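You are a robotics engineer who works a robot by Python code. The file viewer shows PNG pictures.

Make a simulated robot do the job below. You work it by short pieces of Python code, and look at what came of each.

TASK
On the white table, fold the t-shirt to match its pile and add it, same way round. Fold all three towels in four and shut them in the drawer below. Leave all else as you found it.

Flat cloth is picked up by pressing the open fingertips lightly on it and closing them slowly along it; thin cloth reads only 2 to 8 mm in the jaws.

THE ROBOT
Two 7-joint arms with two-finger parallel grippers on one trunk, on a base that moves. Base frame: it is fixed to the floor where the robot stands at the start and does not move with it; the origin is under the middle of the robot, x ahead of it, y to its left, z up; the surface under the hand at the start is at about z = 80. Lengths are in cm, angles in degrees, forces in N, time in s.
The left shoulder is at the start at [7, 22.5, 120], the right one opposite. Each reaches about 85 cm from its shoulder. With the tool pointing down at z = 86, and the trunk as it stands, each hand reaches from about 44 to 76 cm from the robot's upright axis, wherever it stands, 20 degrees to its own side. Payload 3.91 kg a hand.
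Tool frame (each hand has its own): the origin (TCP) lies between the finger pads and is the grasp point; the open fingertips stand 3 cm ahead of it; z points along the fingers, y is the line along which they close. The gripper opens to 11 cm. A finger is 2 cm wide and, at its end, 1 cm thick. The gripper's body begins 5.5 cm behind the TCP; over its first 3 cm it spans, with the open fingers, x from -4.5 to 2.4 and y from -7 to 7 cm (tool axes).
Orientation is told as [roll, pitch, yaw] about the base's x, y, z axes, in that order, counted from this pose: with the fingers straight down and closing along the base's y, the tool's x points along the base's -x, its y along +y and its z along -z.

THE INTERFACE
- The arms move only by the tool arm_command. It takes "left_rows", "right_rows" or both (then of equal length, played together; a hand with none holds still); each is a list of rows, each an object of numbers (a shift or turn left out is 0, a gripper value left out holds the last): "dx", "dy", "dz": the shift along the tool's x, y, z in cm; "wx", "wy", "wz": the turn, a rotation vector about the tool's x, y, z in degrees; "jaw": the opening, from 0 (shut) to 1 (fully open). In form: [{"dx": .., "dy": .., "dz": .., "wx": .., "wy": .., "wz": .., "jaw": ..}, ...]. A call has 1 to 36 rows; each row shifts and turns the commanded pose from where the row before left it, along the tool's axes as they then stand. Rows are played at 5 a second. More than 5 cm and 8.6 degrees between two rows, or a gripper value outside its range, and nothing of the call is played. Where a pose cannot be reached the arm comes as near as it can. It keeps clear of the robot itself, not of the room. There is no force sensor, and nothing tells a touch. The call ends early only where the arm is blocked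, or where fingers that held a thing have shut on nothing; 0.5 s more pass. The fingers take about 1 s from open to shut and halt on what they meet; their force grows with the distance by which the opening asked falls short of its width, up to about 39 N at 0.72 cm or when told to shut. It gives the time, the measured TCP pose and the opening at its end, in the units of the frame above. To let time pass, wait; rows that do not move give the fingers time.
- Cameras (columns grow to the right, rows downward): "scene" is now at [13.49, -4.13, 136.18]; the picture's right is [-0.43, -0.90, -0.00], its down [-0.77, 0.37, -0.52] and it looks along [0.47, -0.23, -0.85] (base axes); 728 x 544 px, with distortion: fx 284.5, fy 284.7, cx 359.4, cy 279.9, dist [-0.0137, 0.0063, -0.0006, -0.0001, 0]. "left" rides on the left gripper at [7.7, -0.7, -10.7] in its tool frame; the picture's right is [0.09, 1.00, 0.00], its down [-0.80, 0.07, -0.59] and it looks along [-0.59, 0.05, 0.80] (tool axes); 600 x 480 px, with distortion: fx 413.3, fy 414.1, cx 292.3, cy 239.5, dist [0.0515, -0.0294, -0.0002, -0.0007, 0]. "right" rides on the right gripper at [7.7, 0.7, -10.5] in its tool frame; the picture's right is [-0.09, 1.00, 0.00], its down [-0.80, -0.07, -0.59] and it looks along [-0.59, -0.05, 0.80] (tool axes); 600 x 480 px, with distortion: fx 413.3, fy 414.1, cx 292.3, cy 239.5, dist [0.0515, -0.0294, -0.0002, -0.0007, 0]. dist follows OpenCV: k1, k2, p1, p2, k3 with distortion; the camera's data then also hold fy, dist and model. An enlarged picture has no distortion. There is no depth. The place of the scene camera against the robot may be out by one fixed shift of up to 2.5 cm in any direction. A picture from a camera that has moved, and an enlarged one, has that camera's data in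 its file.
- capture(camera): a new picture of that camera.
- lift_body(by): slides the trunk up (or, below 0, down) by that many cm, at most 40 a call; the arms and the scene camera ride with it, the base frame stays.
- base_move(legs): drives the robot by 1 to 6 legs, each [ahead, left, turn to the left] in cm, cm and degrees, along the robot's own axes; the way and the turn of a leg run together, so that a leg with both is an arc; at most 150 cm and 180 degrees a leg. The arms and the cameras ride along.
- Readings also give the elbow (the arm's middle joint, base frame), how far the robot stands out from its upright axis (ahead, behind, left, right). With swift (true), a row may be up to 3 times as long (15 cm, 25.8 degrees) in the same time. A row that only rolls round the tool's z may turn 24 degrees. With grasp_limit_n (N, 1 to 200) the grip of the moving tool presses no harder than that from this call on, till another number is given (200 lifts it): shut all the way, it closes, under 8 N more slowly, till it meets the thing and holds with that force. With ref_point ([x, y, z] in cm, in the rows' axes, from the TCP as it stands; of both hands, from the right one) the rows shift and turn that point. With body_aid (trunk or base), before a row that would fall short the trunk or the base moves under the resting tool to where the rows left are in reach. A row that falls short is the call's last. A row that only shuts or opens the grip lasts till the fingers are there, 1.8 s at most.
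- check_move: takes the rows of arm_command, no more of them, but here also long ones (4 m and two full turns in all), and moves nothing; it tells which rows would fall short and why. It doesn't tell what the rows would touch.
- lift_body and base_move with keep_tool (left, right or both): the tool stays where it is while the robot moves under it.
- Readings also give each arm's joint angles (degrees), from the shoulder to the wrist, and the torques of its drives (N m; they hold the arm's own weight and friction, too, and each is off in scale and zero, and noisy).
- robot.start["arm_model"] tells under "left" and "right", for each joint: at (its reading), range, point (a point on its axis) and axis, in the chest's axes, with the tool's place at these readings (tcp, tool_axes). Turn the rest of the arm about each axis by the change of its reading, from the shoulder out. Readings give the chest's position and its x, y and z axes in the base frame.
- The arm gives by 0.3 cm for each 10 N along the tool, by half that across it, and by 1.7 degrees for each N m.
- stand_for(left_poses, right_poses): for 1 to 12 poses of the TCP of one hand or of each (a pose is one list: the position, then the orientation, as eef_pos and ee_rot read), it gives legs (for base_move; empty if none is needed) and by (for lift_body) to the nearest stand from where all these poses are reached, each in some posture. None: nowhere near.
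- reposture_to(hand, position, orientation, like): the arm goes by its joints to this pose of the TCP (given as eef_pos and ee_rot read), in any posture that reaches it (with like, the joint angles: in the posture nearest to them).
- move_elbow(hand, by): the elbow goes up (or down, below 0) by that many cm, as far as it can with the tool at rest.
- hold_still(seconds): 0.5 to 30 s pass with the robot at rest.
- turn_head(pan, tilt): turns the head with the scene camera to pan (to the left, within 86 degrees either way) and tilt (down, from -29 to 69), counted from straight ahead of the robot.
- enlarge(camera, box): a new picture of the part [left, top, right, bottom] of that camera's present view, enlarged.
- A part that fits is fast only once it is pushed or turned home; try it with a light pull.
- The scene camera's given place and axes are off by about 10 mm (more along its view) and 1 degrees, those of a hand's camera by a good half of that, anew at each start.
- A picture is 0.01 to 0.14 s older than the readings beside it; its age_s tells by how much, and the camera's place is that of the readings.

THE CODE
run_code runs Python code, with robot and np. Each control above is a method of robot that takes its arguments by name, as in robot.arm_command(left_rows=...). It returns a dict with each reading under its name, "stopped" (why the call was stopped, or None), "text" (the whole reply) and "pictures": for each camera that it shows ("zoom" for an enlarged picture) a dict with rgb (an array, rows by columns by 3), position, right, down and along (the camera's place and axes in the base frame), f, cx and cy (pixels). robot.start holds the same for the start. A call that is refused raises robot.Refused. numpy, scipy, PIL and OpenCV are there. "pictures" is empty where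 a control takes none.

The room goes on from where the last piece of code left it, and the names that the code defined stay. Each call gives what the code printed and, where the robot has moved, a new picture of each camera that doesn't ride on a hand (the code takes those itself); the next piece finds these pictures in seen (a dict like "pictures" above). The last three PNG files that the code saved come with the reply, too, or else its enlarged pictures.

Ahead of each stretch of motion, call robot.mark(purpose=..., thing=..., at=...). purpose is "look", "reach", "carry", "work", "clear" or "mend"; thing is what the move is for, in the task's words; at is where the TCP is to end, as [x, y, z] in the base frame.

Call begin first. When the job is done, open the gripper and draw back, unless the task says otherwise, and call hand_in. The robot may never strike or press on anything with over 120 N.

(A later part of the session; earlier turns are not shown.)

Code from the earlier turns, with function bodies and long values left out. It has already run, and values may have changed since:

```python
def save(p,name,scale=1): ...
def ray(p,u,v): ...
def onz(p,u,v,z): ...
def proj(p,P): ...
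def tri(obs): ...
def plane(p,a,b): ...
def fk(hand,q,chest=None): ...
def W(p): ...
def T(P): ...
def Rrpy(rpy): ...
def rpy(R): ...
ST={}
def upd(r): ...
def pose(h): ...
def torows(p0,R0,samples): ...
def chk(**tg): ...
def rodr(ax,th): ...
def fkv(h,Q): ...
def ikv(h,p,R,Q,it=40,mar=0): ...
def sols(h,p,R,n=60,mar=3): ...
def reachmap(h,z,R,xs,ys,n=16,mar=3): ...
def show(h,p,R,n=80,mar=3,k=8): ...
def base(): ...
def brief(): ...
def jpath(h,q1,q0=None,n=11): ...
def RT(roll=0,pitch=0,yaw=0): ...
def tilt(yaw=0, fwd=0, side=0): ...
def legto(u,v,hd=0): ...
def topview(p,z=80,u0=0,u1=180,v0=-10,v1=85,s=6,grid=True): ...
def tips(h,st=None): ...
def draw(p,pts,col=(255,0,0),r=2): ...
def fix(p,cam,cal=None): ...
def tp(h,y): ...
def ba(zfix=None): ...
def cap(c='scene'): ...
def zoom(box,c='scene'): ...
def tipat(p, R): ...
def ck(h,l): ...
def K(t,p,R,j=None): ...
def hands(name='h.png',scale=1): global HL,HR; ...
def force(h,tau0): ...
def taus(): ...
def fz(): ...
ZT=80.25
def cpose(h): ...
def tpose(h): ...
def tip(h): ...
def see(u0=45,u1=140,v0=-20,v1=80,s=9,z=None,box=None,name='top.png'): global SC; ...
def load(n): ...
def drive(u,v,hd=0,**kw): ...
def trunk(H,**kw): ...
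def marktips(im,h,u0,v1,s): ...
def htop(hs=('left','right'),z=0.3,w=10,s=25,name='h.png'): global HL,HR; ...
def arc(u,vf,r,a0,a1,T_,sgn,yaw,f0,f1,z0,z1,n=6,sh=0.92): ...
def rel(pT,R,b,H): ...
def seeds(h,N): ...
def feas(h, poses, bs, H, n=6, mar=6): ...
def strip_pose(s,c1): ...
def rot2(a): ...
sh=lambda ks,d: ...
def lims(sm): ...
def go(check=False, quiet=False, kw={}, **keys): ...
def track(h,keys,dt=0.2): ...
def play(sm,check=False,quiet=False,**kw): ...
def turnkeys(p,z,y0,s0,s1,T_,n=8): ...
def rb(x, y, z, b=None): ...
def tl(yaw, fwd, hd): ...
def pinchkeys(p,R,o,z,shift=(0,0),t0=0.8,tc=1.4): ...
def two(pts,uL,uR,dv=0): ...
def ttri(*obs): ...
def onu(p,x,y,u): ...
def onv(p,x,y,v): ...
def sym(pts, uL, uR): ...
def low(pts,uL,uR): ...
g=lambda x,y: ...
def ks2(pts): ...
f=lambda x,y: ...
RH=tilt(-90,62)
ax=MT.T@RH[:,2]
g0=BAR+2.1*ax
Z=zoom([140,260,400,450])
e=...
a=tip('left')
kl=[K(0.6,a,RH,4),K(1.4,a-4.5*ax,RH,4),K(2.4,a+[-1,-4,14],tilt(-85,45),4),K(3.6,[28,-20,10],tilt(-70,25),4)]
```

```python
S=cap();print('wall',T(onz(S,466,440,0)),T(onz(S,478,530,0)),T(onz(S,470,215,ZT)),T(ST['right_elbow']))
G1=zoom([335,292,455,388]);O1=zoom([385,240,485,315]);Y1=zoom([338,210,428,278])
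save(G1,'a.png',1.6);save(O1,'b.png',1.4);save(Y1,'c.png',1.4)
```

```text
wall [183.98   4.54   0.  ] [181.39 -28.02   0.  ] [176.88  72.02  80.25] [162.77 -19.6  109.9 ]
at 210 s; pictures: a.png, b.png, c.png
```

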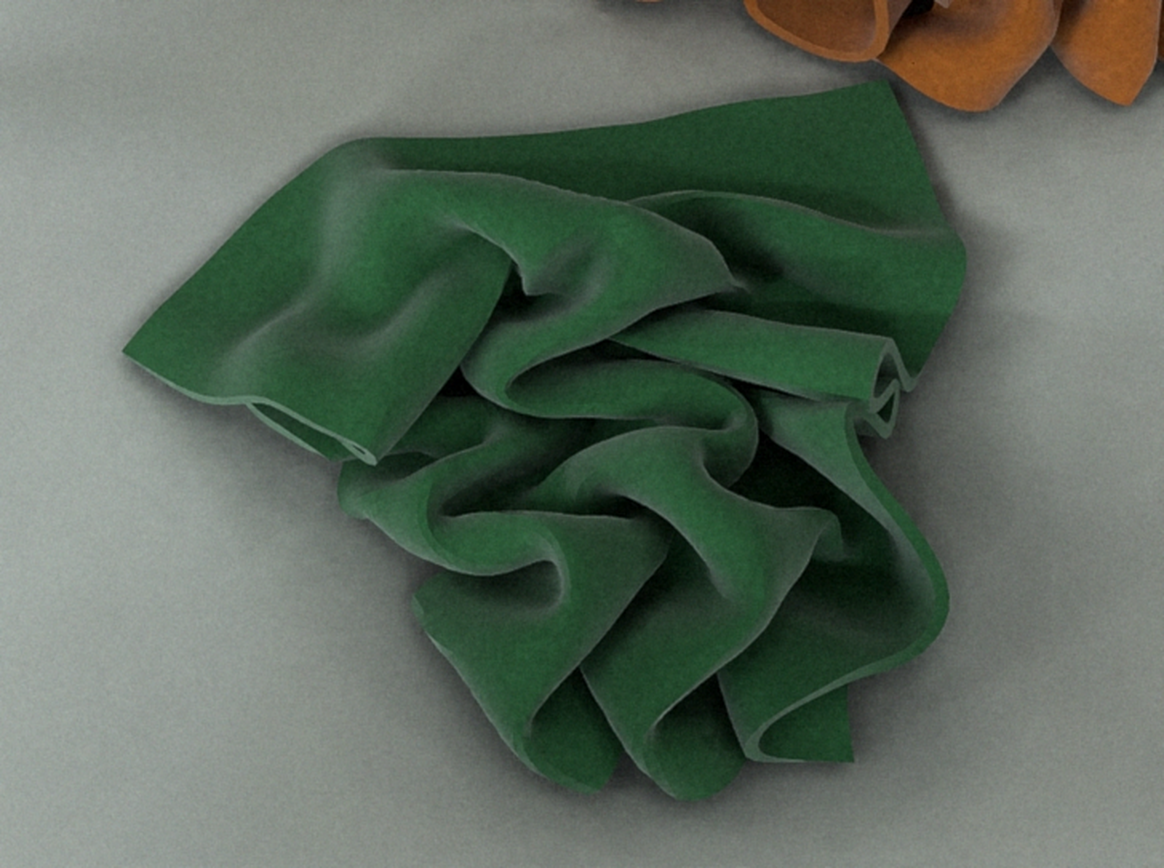

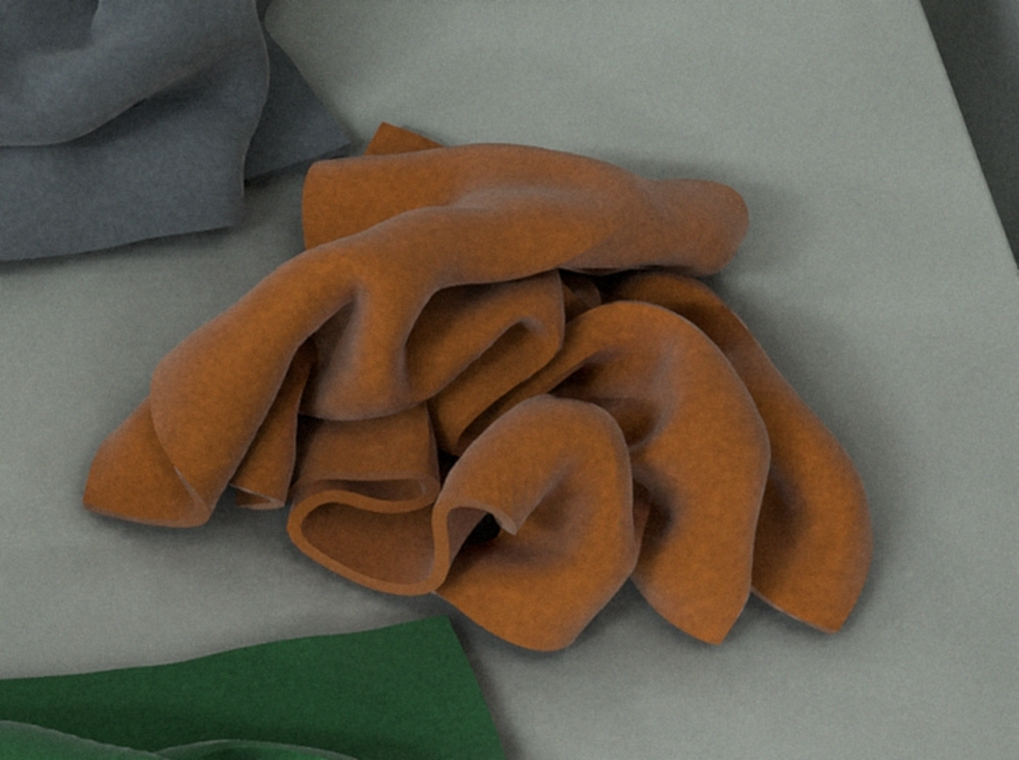

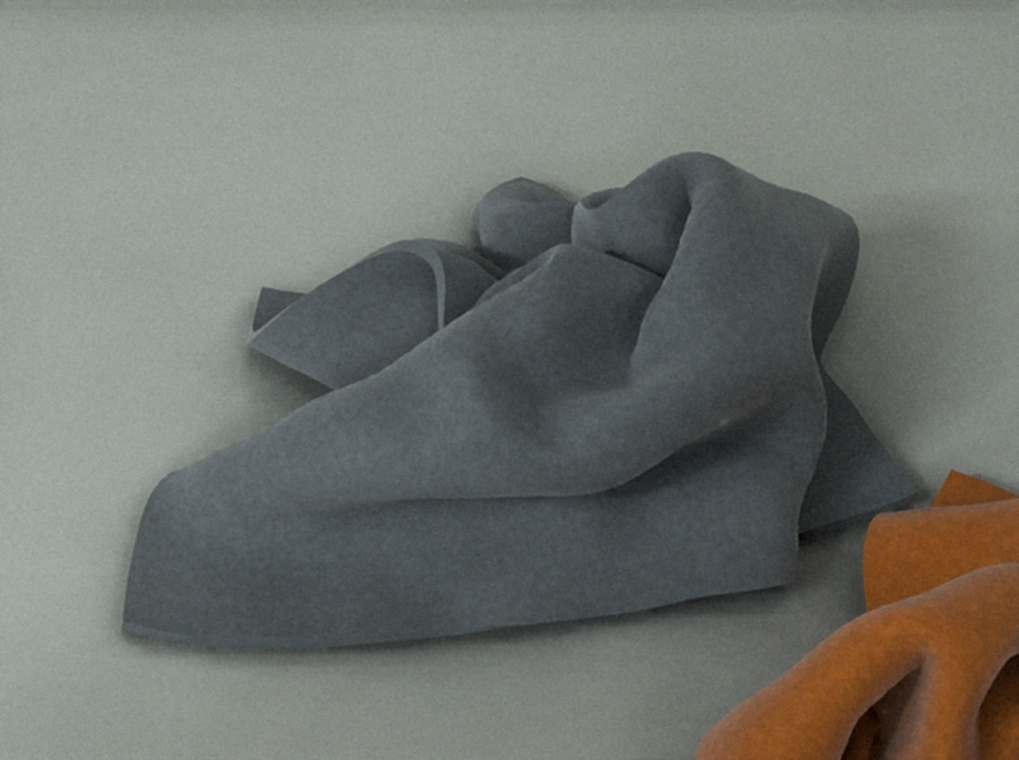

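```python
def armpts(h):
    x,R,P,A=fkv(h,np.array([ST[h+'_joint angles']]));C=np.array(ST['chest axes']).T
    return np.array([T(C@p+ST['chest position']) for p in P[0][3:]]).round(0)
print(armpts('right'))
RA=tilt(-38);RB=tilt(95)
kl=[K(1.6,[118,24,12],tilt(-48,12)),K(2.8,[131.4,20.7,3.5],RA,3.4)];kr=[K(1.6,[156,28,12],tilt(82,12)),K(2.8,[151.6,28,3.5],RB,3.6)]
print(go(check=True,left=kl+[K(3.4,[131.4,20.7,0],RA)],right=kr+[K(3.4,[151.6,28,0],RB)]))
```

```text
[[162. -20. 110.]
 [173.   6. 118.]
 [168.  11. 118.]
 [168.  14. 113.]]
n 17: every row is in reach
at 210 s; pictures: scene
```

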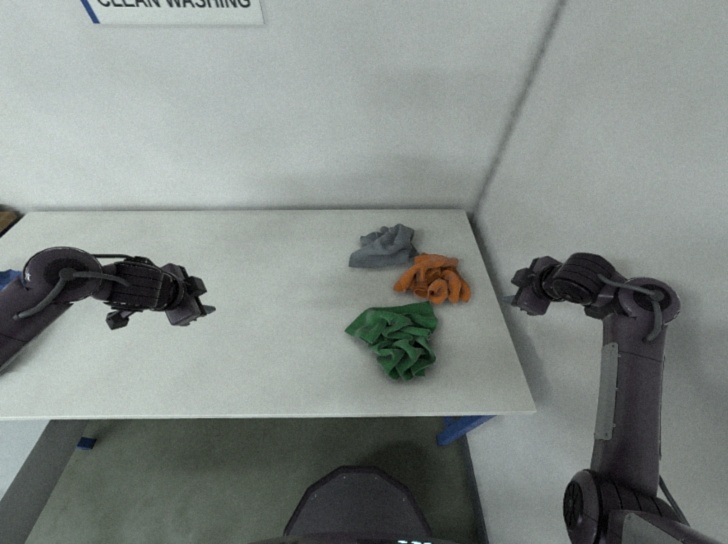

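```python
go(left=kl,right=kr)
htop(z=0.5);save(np.hstack([HL['rgb'],HR['rgb']]),'a.png',1.2)
```

```text
t 213.4 base uv [131.65 -32.49] hd -0.3 chest z 138.08 stopped None
  left T [131.57  20.74  86.68] rpyT [  0.3  -0.1 -38.1] open 3.58 q [ 46  -2 -47  38 -65 -57  61]
  right T [151.76  28.15  86.72] rpyT [ 0.  -0.3 94.9] open 3.65 q [ 45   7 -18  32 -49 -66 -41]
at 213 s; pictures: scene, h.png, a.png
```

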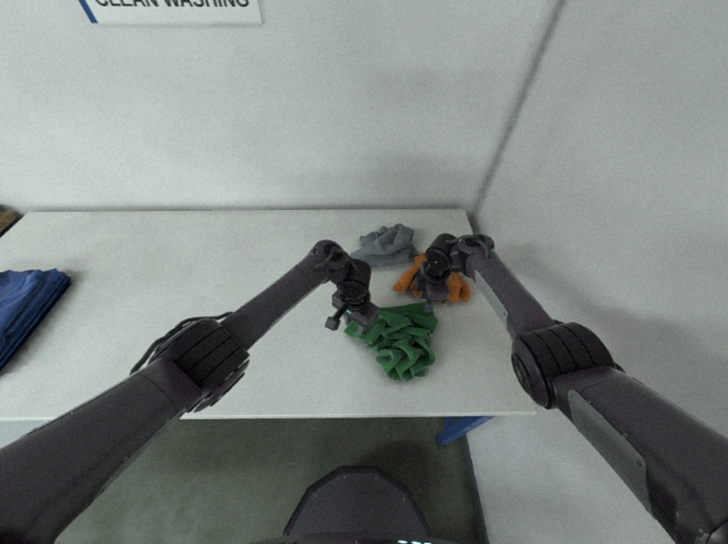

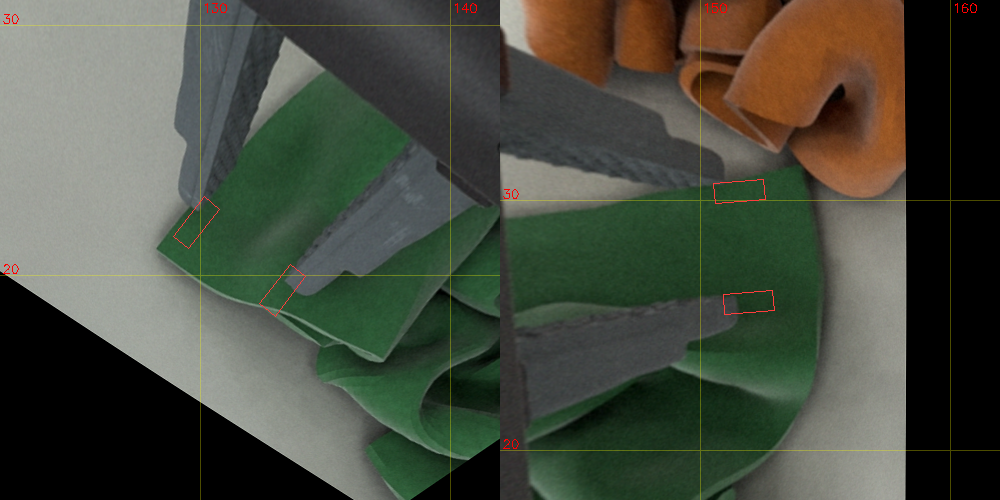

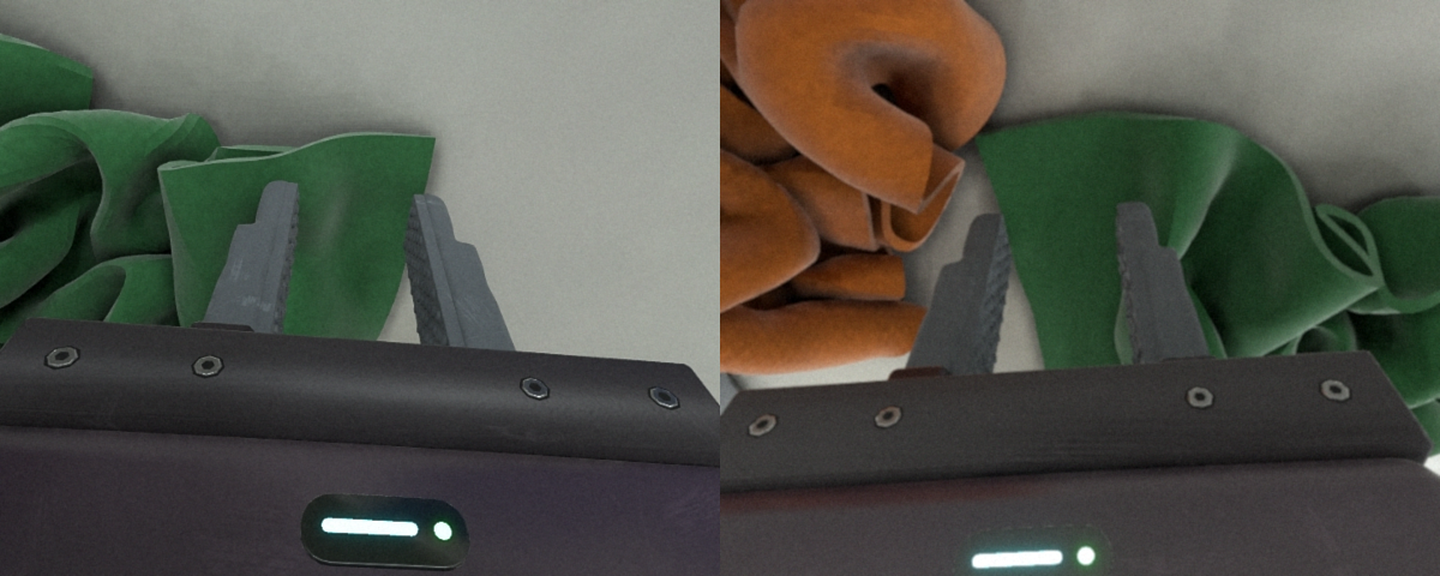

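```python
t0=taus()
dA=np.array([np.cos(np.radians(-38)),np.sin(np.radians(-38))])
go(left=pinchkeys([131.6,21.5],RA,3.3,-0.2,1.4*dA),right=pinchkeys([151.9,28.0],RB,3.6,-0.2,(0.13,-1.55)))
fz()
robot.mark(purpose='work',thing='green towel: spread',at=list(W([122,22,110])))
if min(ST['left_opening'],ST['right_opening'])>0.1:
    go(left=[K(1.6,[129,21,13],tilt(-60,15))],right=[K(1.6,[152.5,23.5,13],tilt(92,15))])
hands();Z=zoom([290,250,490,400]);save(Z,'a.png',1.4)
```

```text
t 222.0 base uv [131.65 -32.49] hd -0.3 chest z 138.09 stopped None
  left T [132.72  21.11  83.73] rpyT [ -0.   -0.2 -37.9] open 0.6 q [ 48  -8 -49  26 -54 -52  51]
  right T [151.94  26.63  83.38] rpyT [-0.6  0.1 95.3] open 0.55 q [ 43   8 -22  30 -44 -61 -43]
[(0.48, array([-3.7,  3.3, 13.6]), 0.6), (0.13, array([-0.3,  2.7,  4.3]), 0.55)]
t 224.8 base uv [131.65 -32.49] hd -0.3 chest z 138.09 stopped None
  left T [128.94  19.99  96.2 ] rpyT [ 12.8  -7.1 -60.7] open 0.4 q [ 43  12 -50  75 -82 -62  66]
  right T [152.55  22.61  96.14] rpyT [-14.6   0.4  91.8] open 0.53 q [ 20   7   0  82 -72 -82 -21]
at 225 s; pictures: scene, h.png, a.png
```

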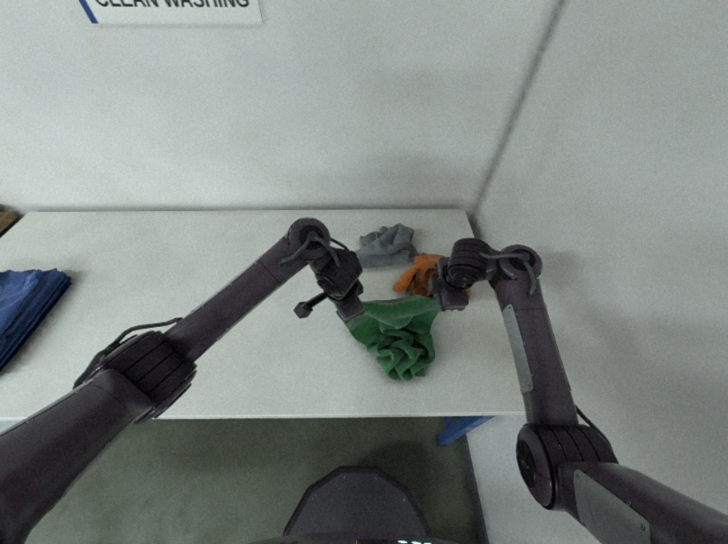

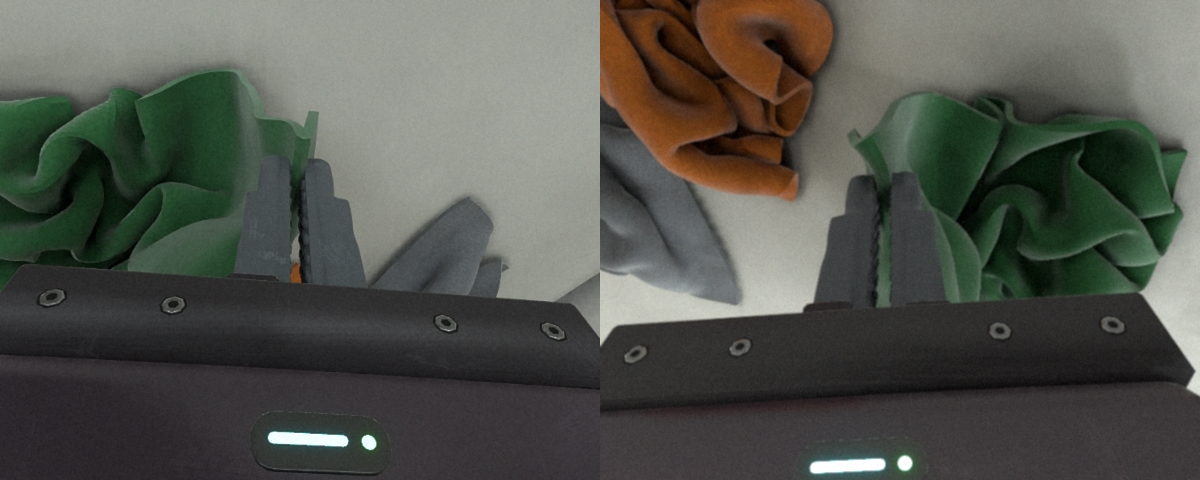

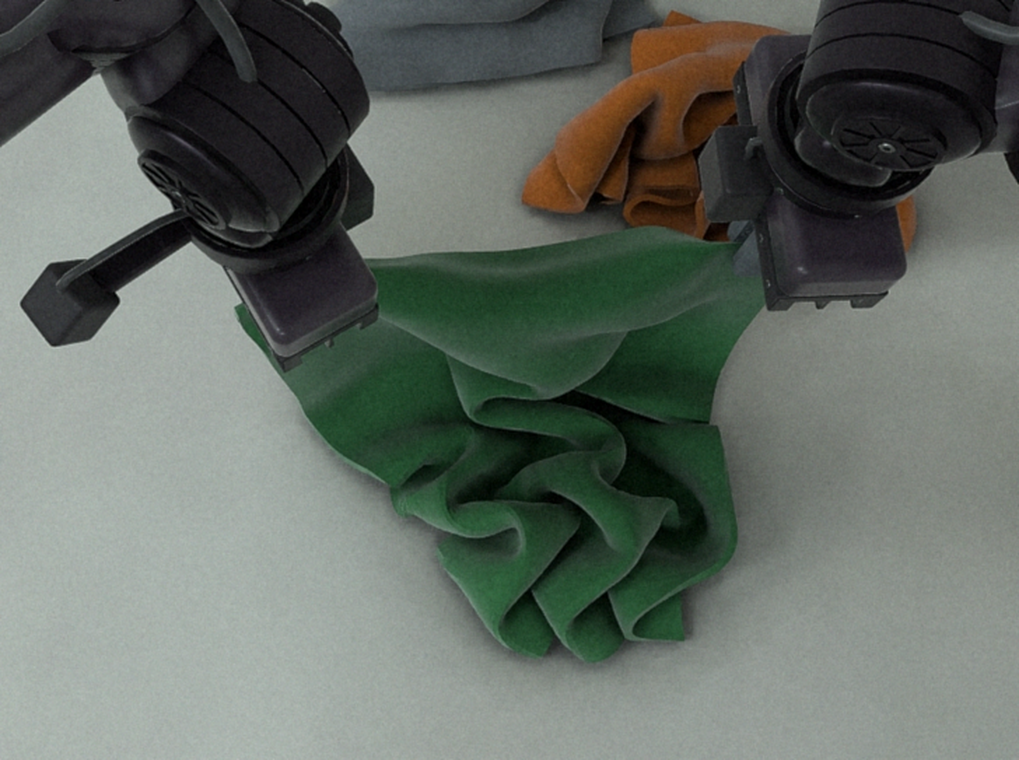

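```python
def pair(pts):  # (t, centre u, v, z, lean, half span, opening); hands side by side along u
    return dict(left=[K(t,[u-w,v,z],tilt(-90,f),o) for t,u,v,z,f,w,o in pts],right=[K(t,[u+w,v,z],tilt(90,f),o) for t,u,v,z,f,w,o in pts])
for vv,ff in((26,60),(30,65),(30,75)):
    ks=pair([(1.6,136,22,28,40,12.3,0),(3.4,131.6,vv,50,ff,12.5,0)])
    tx=go(check=True,**ks);print(tx)
    if 'short' not in tx: go(**ks);break
hands();Z=zoom([230,110,500,400]);save(Z,'a.png',1.4)
```

```text
n 17: every row is in reach
t 229.3 base uv [131.65 -32.49] hd -0.3 chest z 138.1 stopped None
  left T [118.99  23.35 131.75] rpyT [ 59.9  -0.3 -90.4] open 0.4 q [ 119   44 -101  123  -74  -36   76]
  right T [143.99  23.55 131.77] rpyT [-59.7   0.3  90. ] open 0.5 q [ 31  -7  -4 122 -66 -99 -24]
at 230 s; pictures: scene, h.png, a.png
```

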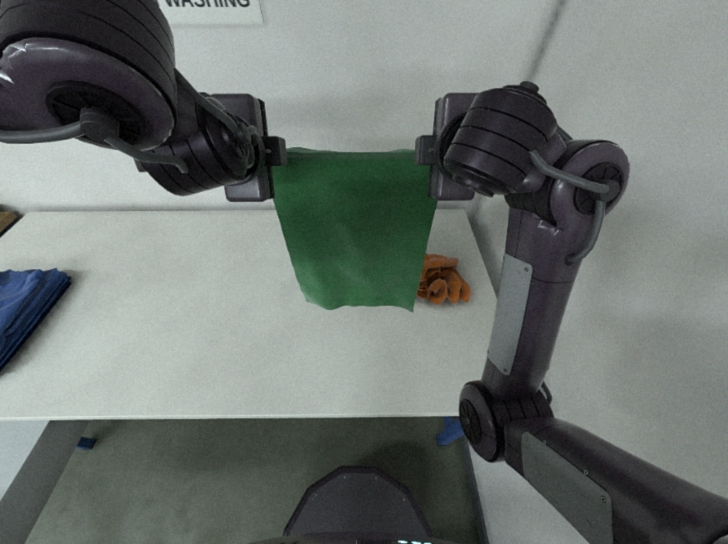

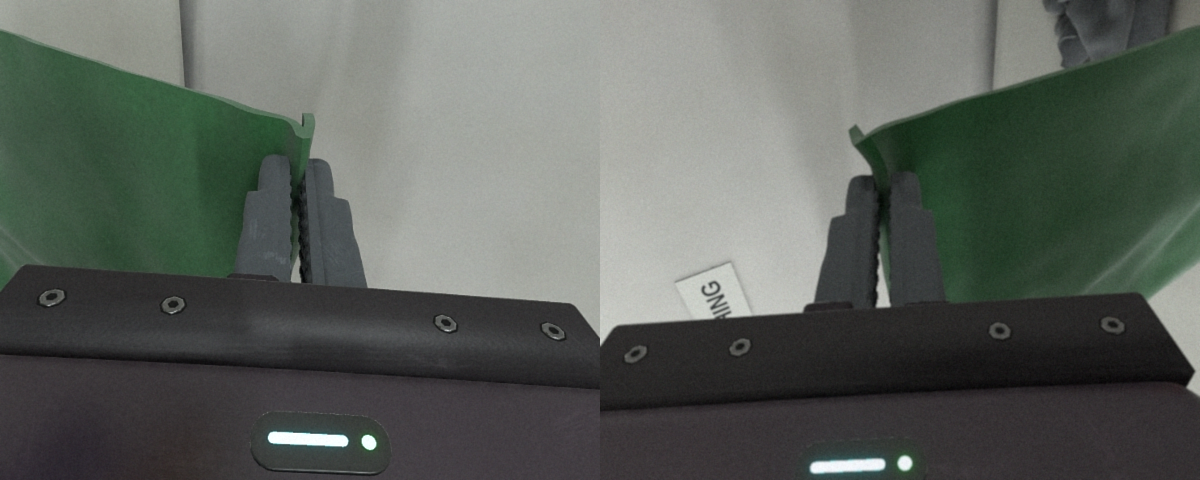

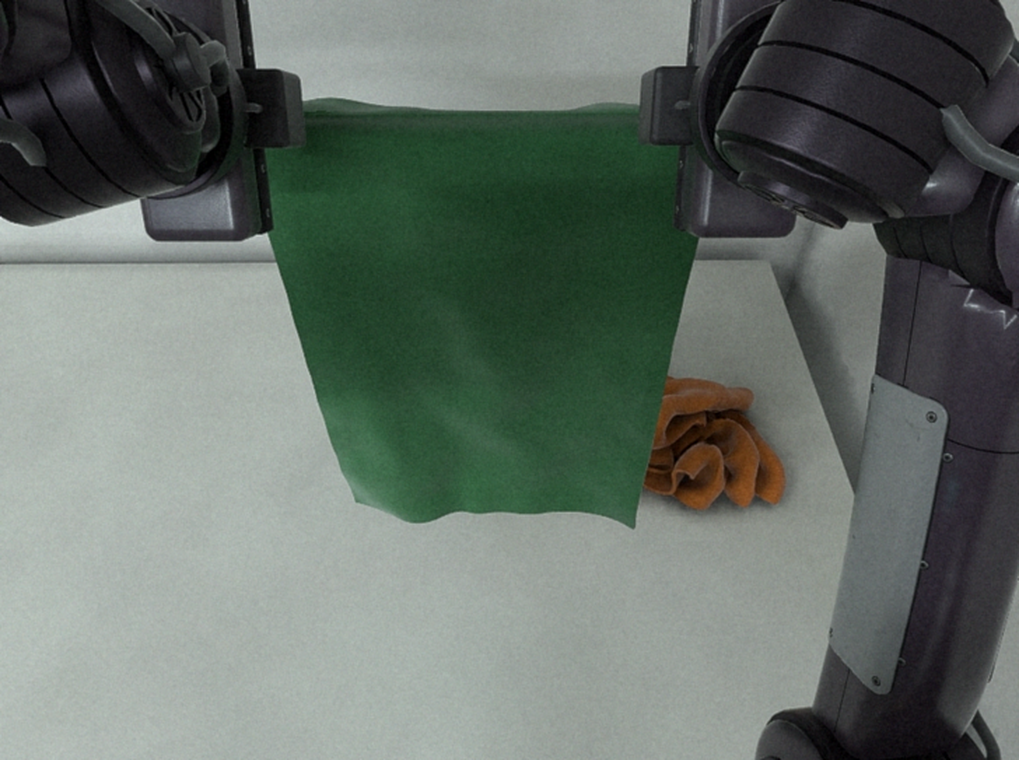

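```python
for v in(26,27.5,29): print(v,onv(Z,357/1.4,502/1.4,v),onv(Z,635/1.4,528/1.4,v),onv(Z,500/1.4,512/1.4,v))
print(onu(HL,0,30,116.7),onu(HL,150,70,116.7),onu(HL,305,138,116.7),onu(HR,600,25,146.3),onu(HR,450,75,146.3),onu(HR,262,140,146.3))
print(armpts('left'),armpts('right'))
```

```text
26 [118.3  26.    8.1] [148.3  26.    2.7] [133.3  26.    6.1]
27.5 [117.8  27.5   5.8] [148.9  27.5   0.2] [133.4  27.5   3.7]
29 [117.3  29.    3.5] [149.5  29.   -2.3] [133.4  29.    1.3]
[116.7  25.8  33.1] [116.7  26.6  42.2] [116.7  25.   50.7] [146.3  28.6  26.4] [146.3  27.8  39.7] [146.3  26.9  50.4]
[[ 90.  -5. 149.]
 [117.   3. 148.]
 [119.   7. 141.]
 [119.  11. 139.]] [[151.  -8. 114.]
 [150.   6. 138.]
 [144.   7. 141.]
 [144.  12. 139.]]
at 230 s; pictures: none, as the robot has not moved
```

```python
drive(92,-47,0)
robot.mark(purpose='work',thing='green towel: fold in half',at=list(W([79.5,10,84])))
ks=pair([(1.0,92,4.5,49,50,12.5,0),(1.6,92,5.5,46.3,48,12.5,0),(2.6,92,14,41.3,48,12.5,0),(3.6,92,24,30,50,12.5,0),(4.8,92,34,18.5,52,12.5,0)])
tx=go(check=True,**ks);print(tx)
if 'short' not in tx: go(**ks)
hands();see(u0=65,u1=120,v0=-5,v1=50,s=14,box=[260,220,460,370]);save(SC,'a.png',1.2)
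```

```text
t 235.4 base uv [ 91.93 -47.28] hd -0.2 chest z 138.1 stopped None
  left T [ 78.98   8.92 131.76] rpyT [ 59.9  -0.3 -90.2] open 0.4 q [ 119   44 -101  123  -74  -36   76]
  right T [103.98   9.18 131.73] rpyT [-60.    0.3  90.1] open 0.5 q [ 31  -6  -5 122 -66 -98 -24]
n 24: every row is in reach
t 242.4 base uv [ 91.93 -47.28] hd -0.3 chest z 138.05 stopped None
  left T [ 79.58  31.65 100.55] rpyT [ 52.3   0.2 -89.9] open 0.4 q [  81   10 -123   45  -19  -20   41]
  right T [104.48  31.66 100.59] rpyT [-51.8  -0.1  90.2] open 0.5 q [ 47   7 -41  45  -3 -37 -47]
at 243 s; pictures: scene, h.png, top.png, a.png
```

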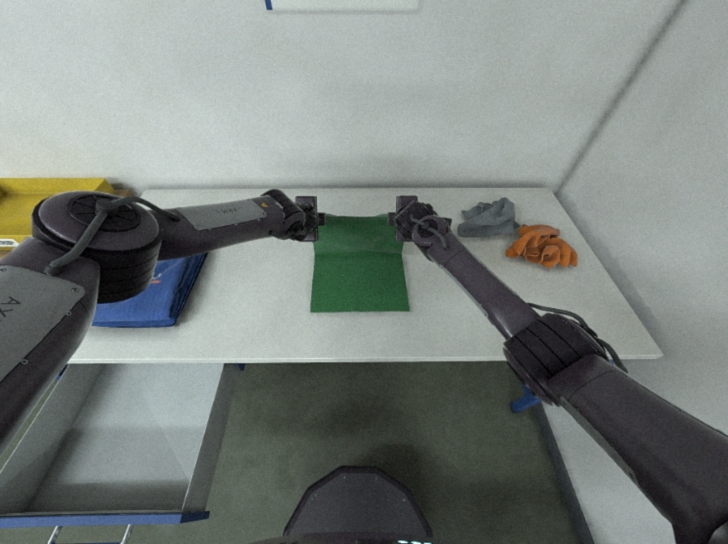

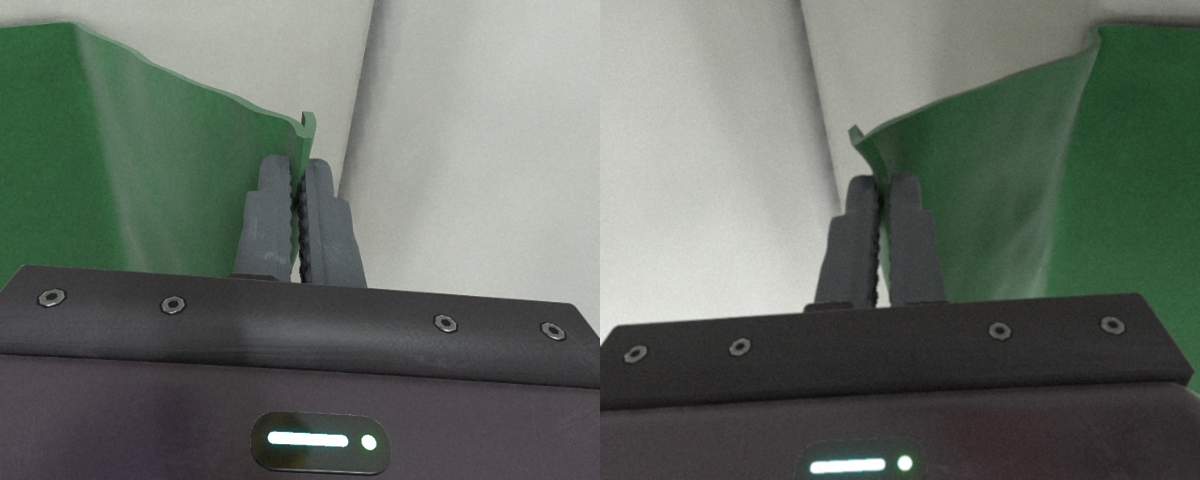

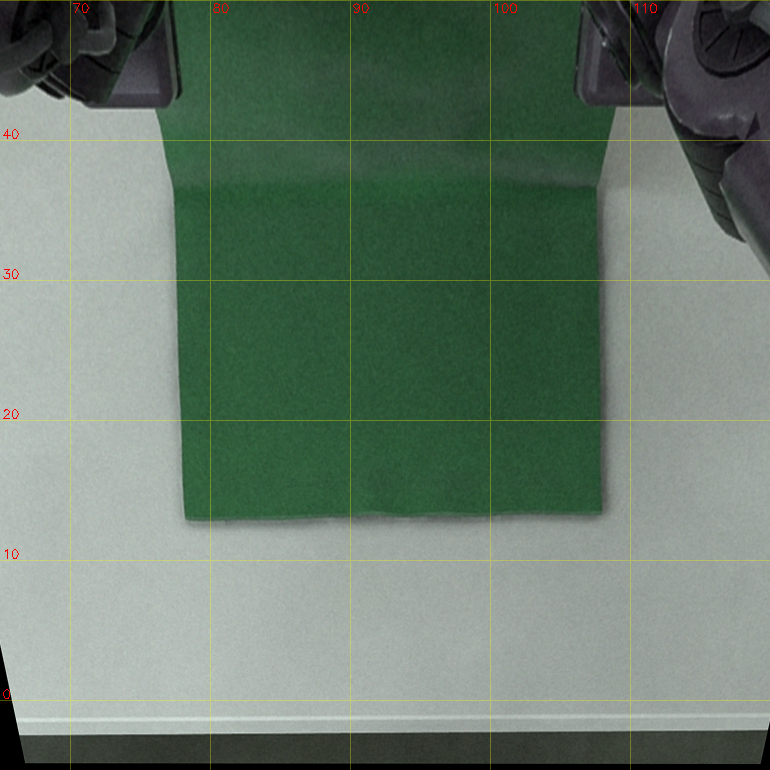

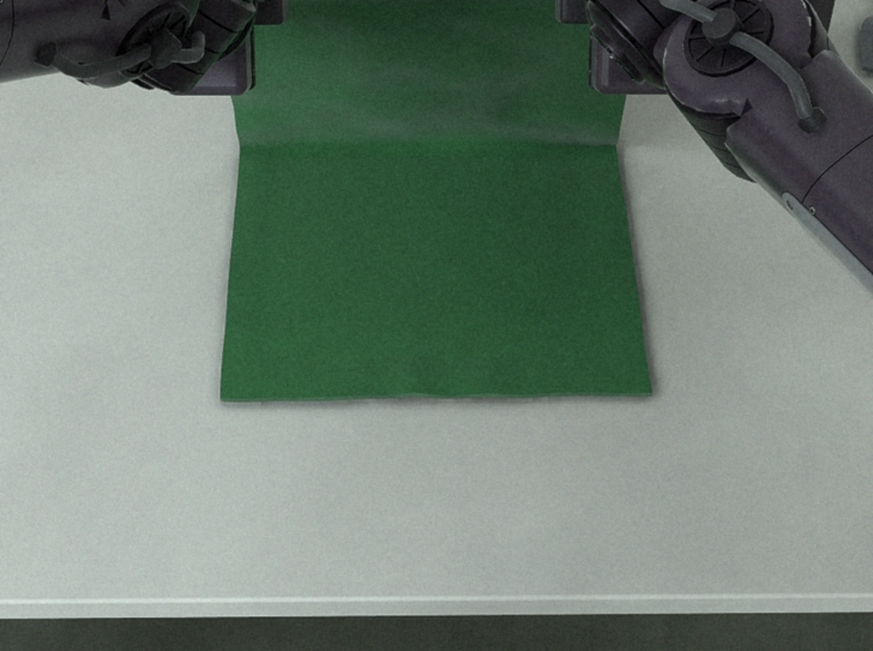

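```python
ks=pair([(0.8,92.2,30,14.8,52,12.5,0),(1.6,92.5,24,8.5,50,12.5,0),(2.6,92.8,18,2.0,50,12.5,0)])
go(**ks)
hands('a.png');htop(z=0.3);see(u0=65,u1=120,v0=-5,v1=50,s=14,z=ZT+0.6,box=[260,220,460,370])
```

```text
t 246.5 base uv [ 91.93 -47.28] hd -0.3 chest z 138.15 stopped None
  left T [80.28 15.59 84.34] rpyT [ 49.7  -0.2 -90. ] open 0.4 q [  64   18 -126   62   -2  -39   36]
  right T [105.25  15.69  84.13] rpyT [-50.1   0.2  89.9] open 0.5 q [ 23  15 -51  60  14 -30 -46]
at 247 s; pictures: scene, a.png, h.png, top.png
```

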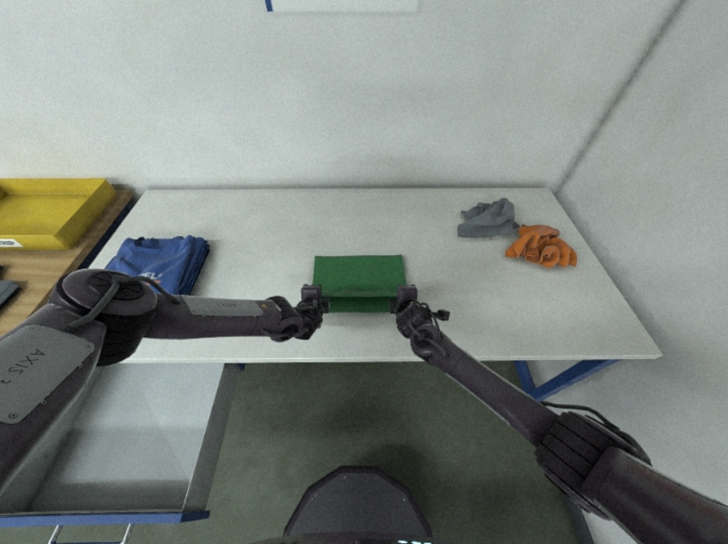

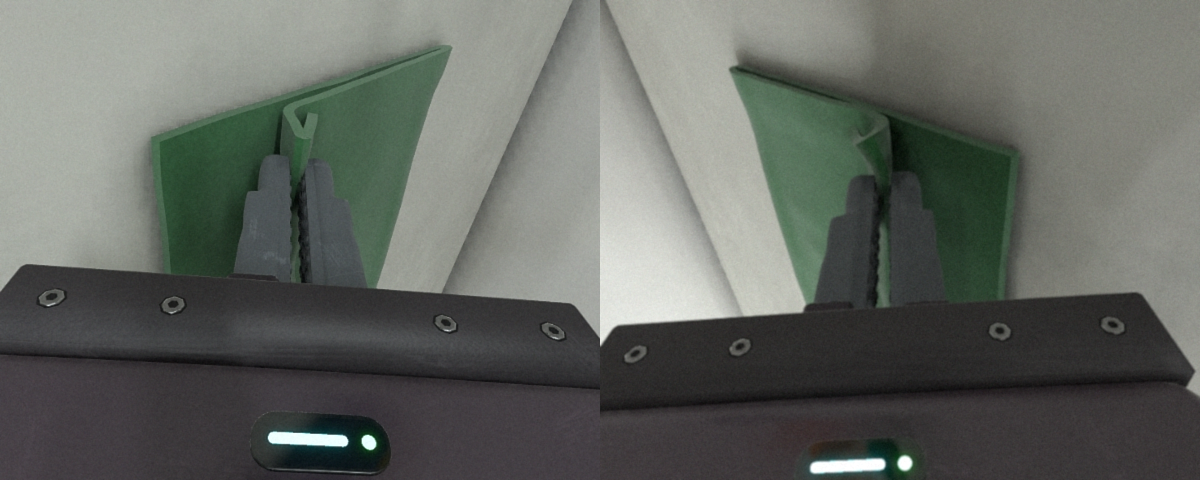

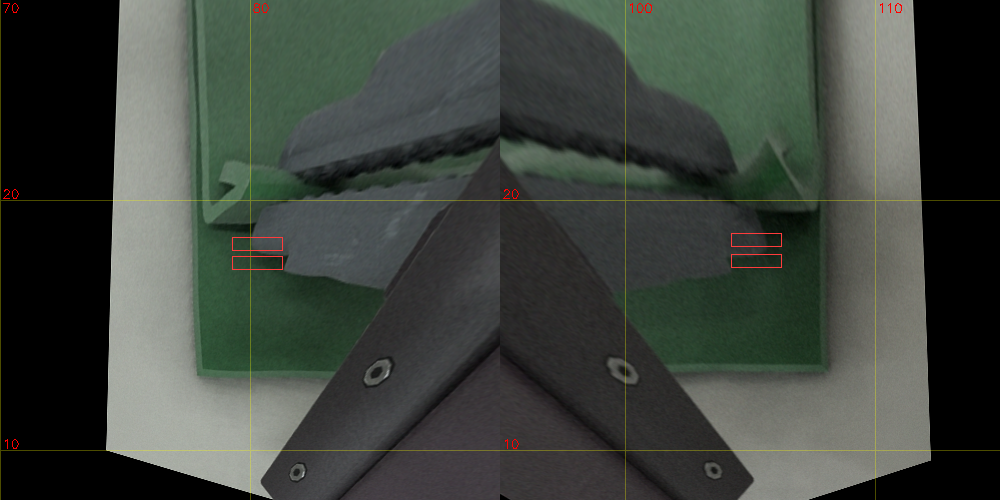

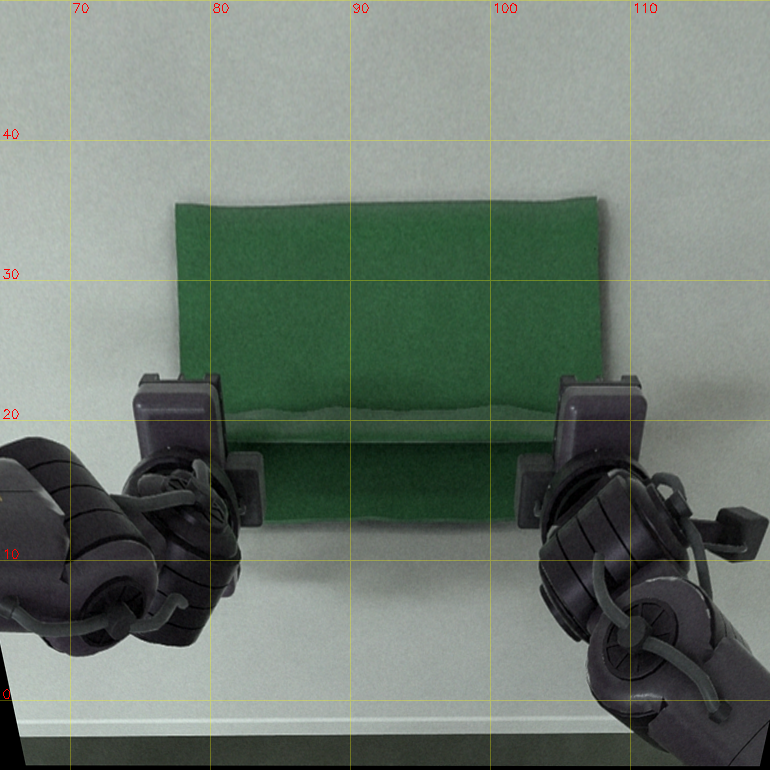

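```python
ZL=zoom([240,80,360,180],'left');ZR=zoom([220,90,340,190],'right')
save(np.hstack([ZL['rgb'],ZR['rgb']]),'a.png')
print([onu(HL,*q,78.3) for q in((340,88),(287,107),(303,136),(313,115))],[onu(HR,*q,107.6) for q in((240,102),(288,121),(260,143),(254,131))])
```

```text
[array([78.3, 23.7, -0.1]), array([78.3, 19.5,  0.2]), array([78.3, 17.7,  2.5]), array([78.3, 19.7,  1.4])] [array([107.6,  23.1,   0.4]), array([107.6,  19.4,   0.4]), array([107.6,  18.5,   2.5]), array([107.6,  19.7,   2. ])]
at 247 s; pictures: a.png
```

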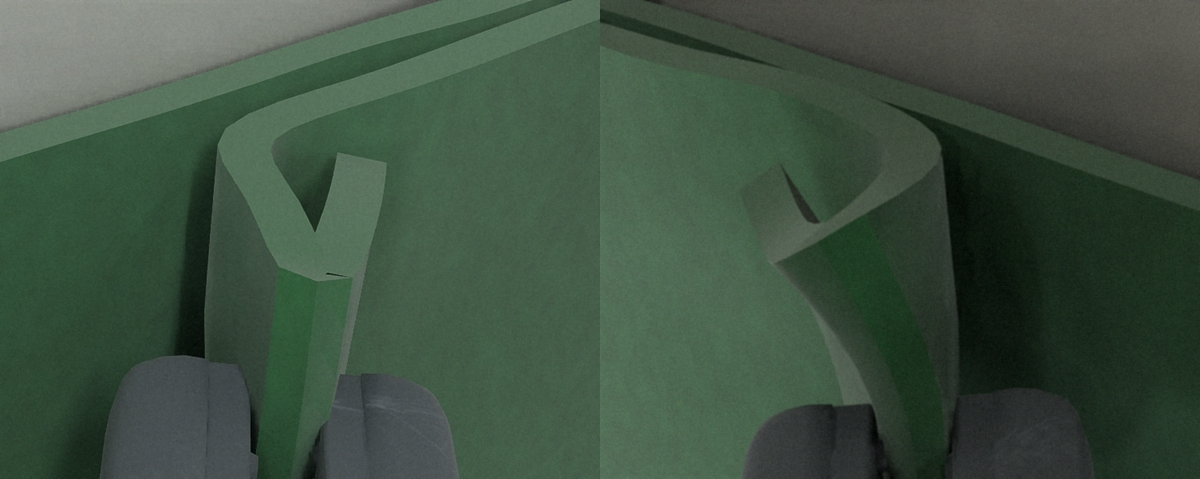

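```python
def rel_keys(u,v,yaw,z=1.7,back=7.5):
    return [K(0.6,[u,v,z],tilt(yaw,48),0),K(1.2,[u,v+0.3,z+0.2],tilt(yaw,42),2.4),K(1.4,[u,v+0.1,z+0.1],tilt(yaw,38),2.4),K(2.6,[u,v-back,1.3],tilt(yaw,15),2.4)]
robot.mark(purpose='clear',thing='green towel',at=list(W([72,8,93])))
kl=rel_keys(80.3,16.4,-90)+[K(3.6,[70,9,10],tilt(-70,12),4)];kr=rel_keys(105.3,15.9,90)+[K(3.6,[115,9,10],tilt(70,12),4)]
tx=go(check=True,left=kl,right=kr);print(tx)
if 'short' not in tx: go(left=kl,right=kr)
hands();see(u0=65,u1=120,v0=-5,v1=50,s=14,z=ZT+0.6,box=[260,220,460,370]);save(SC,'a.png',1.2)
```

```text
n 18: every row is in reach
t 250.6 base uv [ 91.93 -47.28] hd -0.3 chest z 138.08 stopped None
  left T [69.93  8.39 93.35] rpyT [ 11.1  -3.9 -70.4] open 4.0 q [  75   40 -102   80  -56  -15   58]
  right T [115.04   8.39  93.1 ] rpyT [-11.1  -4.3  70.4] open 4.0 q [ 15   4   4  82 -40 -84 -35]
at 251 s; pictures: scene, h.png, top.png, a.png
```

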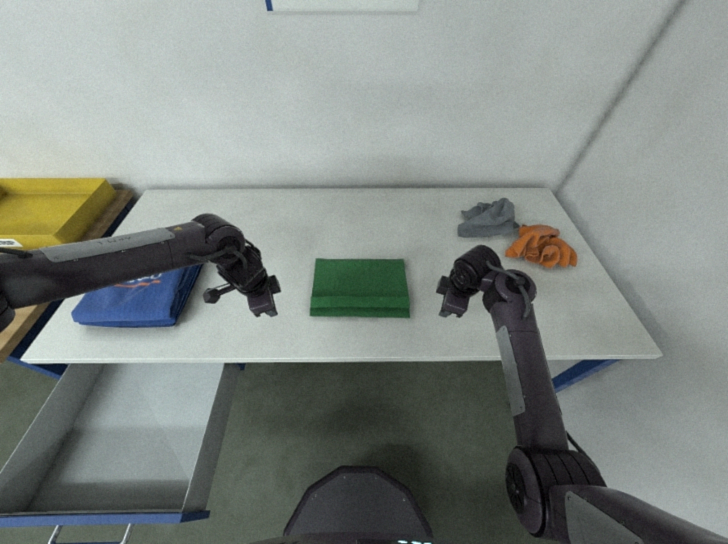

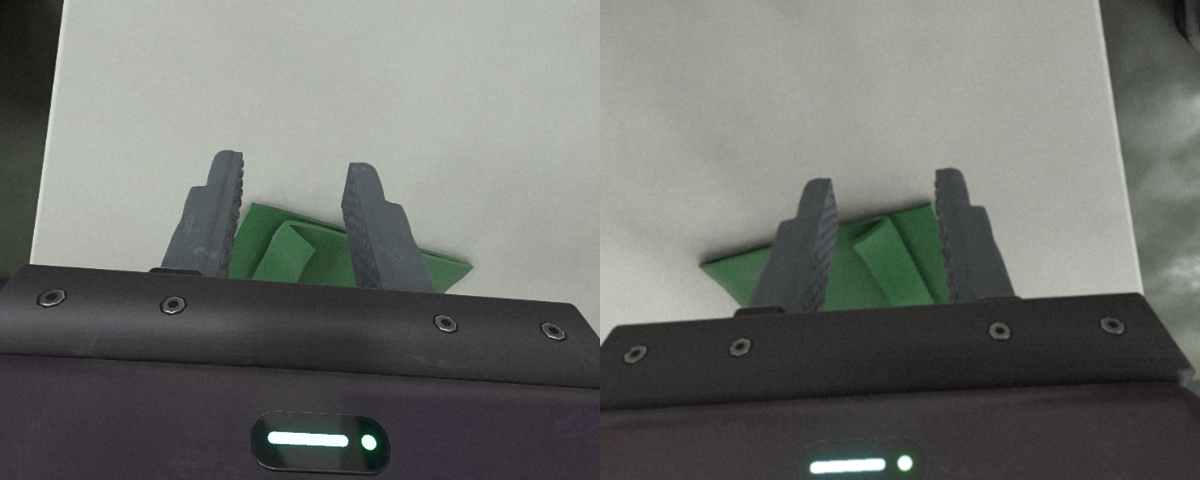

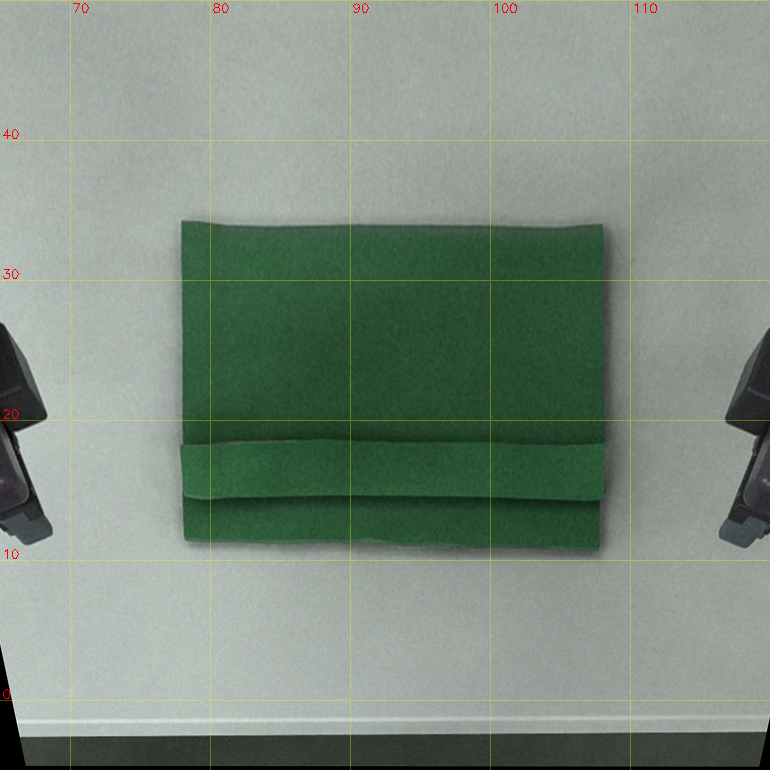

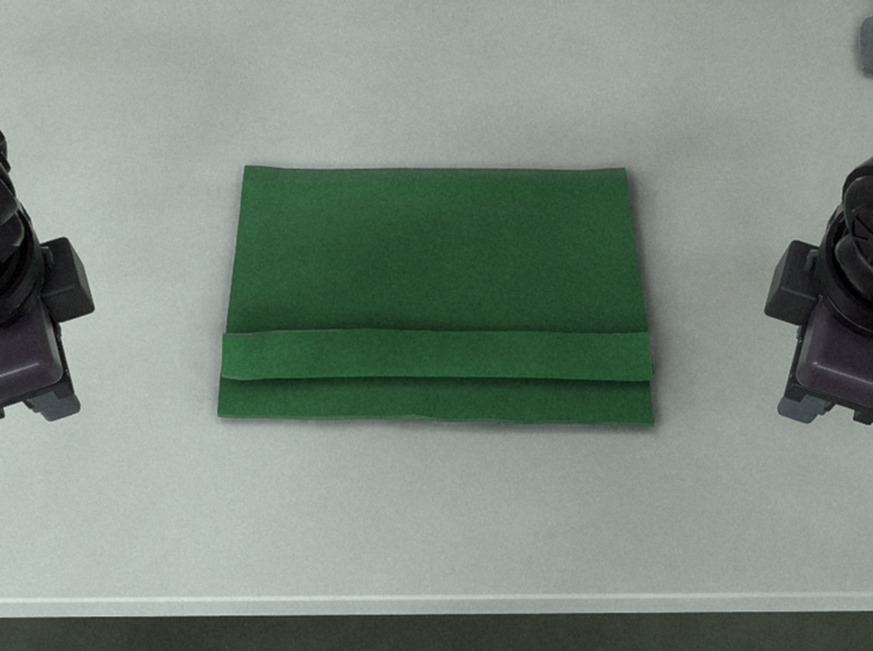

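```python
ZL=zoom([220,180,380,300],'left');ZR=zoom([220,180,380,300],'right')
save(np.hstack([ZL['rgb'],ZR['rgb']]),'a.png')
f=lambda x,y:(x/1.2,y/1.2)
print(ttri((HL,312,251),(SC,*f(223,334))),ttri((HL,285,222),(SC,*f(224,378))),ttri((HL,250,204),(SC,*f(218,415))))
print(ttri((HR,253,243),(SC,*f(650,333))),ttri((HR,287,217),(SC,*f(651,380))),ttri((HR,332,204),(SC,*f(654,425))))
```

```text
(array([78.4, 16.2,  3.2]), [array([2.1, 1.4]), array([-0.1,  2.1])]) (array([78.3, 14.4,  0.6]), [array([0.5, 0.5]), array([-0.1,  0.6])]) (array([78.1, 11.8, -0. ]), [array([1.6, 1.4]), array([-0.5,  1.7])])
(array([107.9,  16.9,   2.7]), [array([ 0.1, -0. ]), array([-0. , -0.1])]) (array([107.9,  14.5,   0.6]), [array([ 1.3, -0.9]), array([-0.1, -1.3])]) (array([107.8,  11.1,   0.2]), [array([ 1.1, -0.9]), array([-0.3, -1.1])])
at 251 s; pictures: a.png
```

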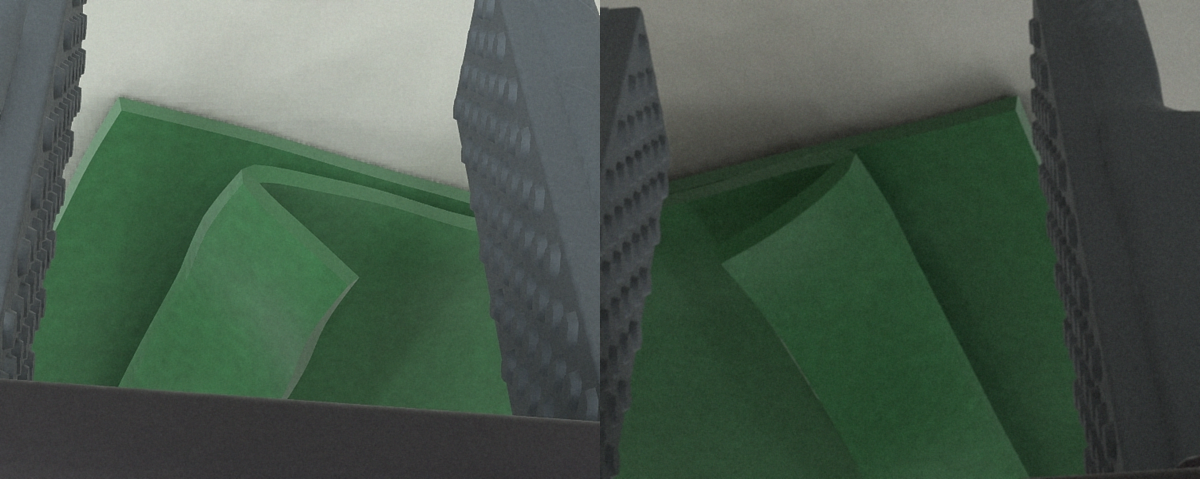

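```python
robot.mark(purpose='mend',thing='green towel: turned-up edge',at=list(W([84,10,84.2])))
def sweep(u,yaw): return [K(1.4,[u,19,6],tilt(yaw,5),0.0),K(2.0,[u,19.6,1.5],tilt(yaw,0),0),K(2.6,[u,16.5,1.3],tilt(yaw,0),0),K(3.2,[u,13.8,0.85],tilt(yaw,0),0),K(3.6,[u,12.4,0.7],tilt(yaw,0),0),K(4.4,[u,10,7],tilt(yaw,8),3)]
kl=sweep(83.5,-90);kr=sweep(102.5,90)
tx=go(check=True,left=kl,right=kr);print(tx)
if 'short' not in tx: go(left=kl,right=kr)
hands();see(u0=65,u1=120,v0=-5,v1=50,s=14,z=ZT+0.6,box=[260,220,460,370]);save(SC,'a.png',1.2)
```

```text
n 22: left hand would fall short: row 7, 8, 9, 10 (row 7: joint 3 at its end (1 is at the shoulder); short by 1.4 cm and 3.0 degrees; another posture of the arm reaches the last pose; with body_aid the robot looks for a place from which the rows are in reach)
right hand would fall short: row 8, 9, 10 (row 8: the arm is stretched; short by 1.0 cm and 1.0 degrees; another posture of the arm reaches the last pose; with body_aid the robot looks for a place from which the rows are in reach)
at 251 s; pictures: scene, h.png, top.png, a.png
```

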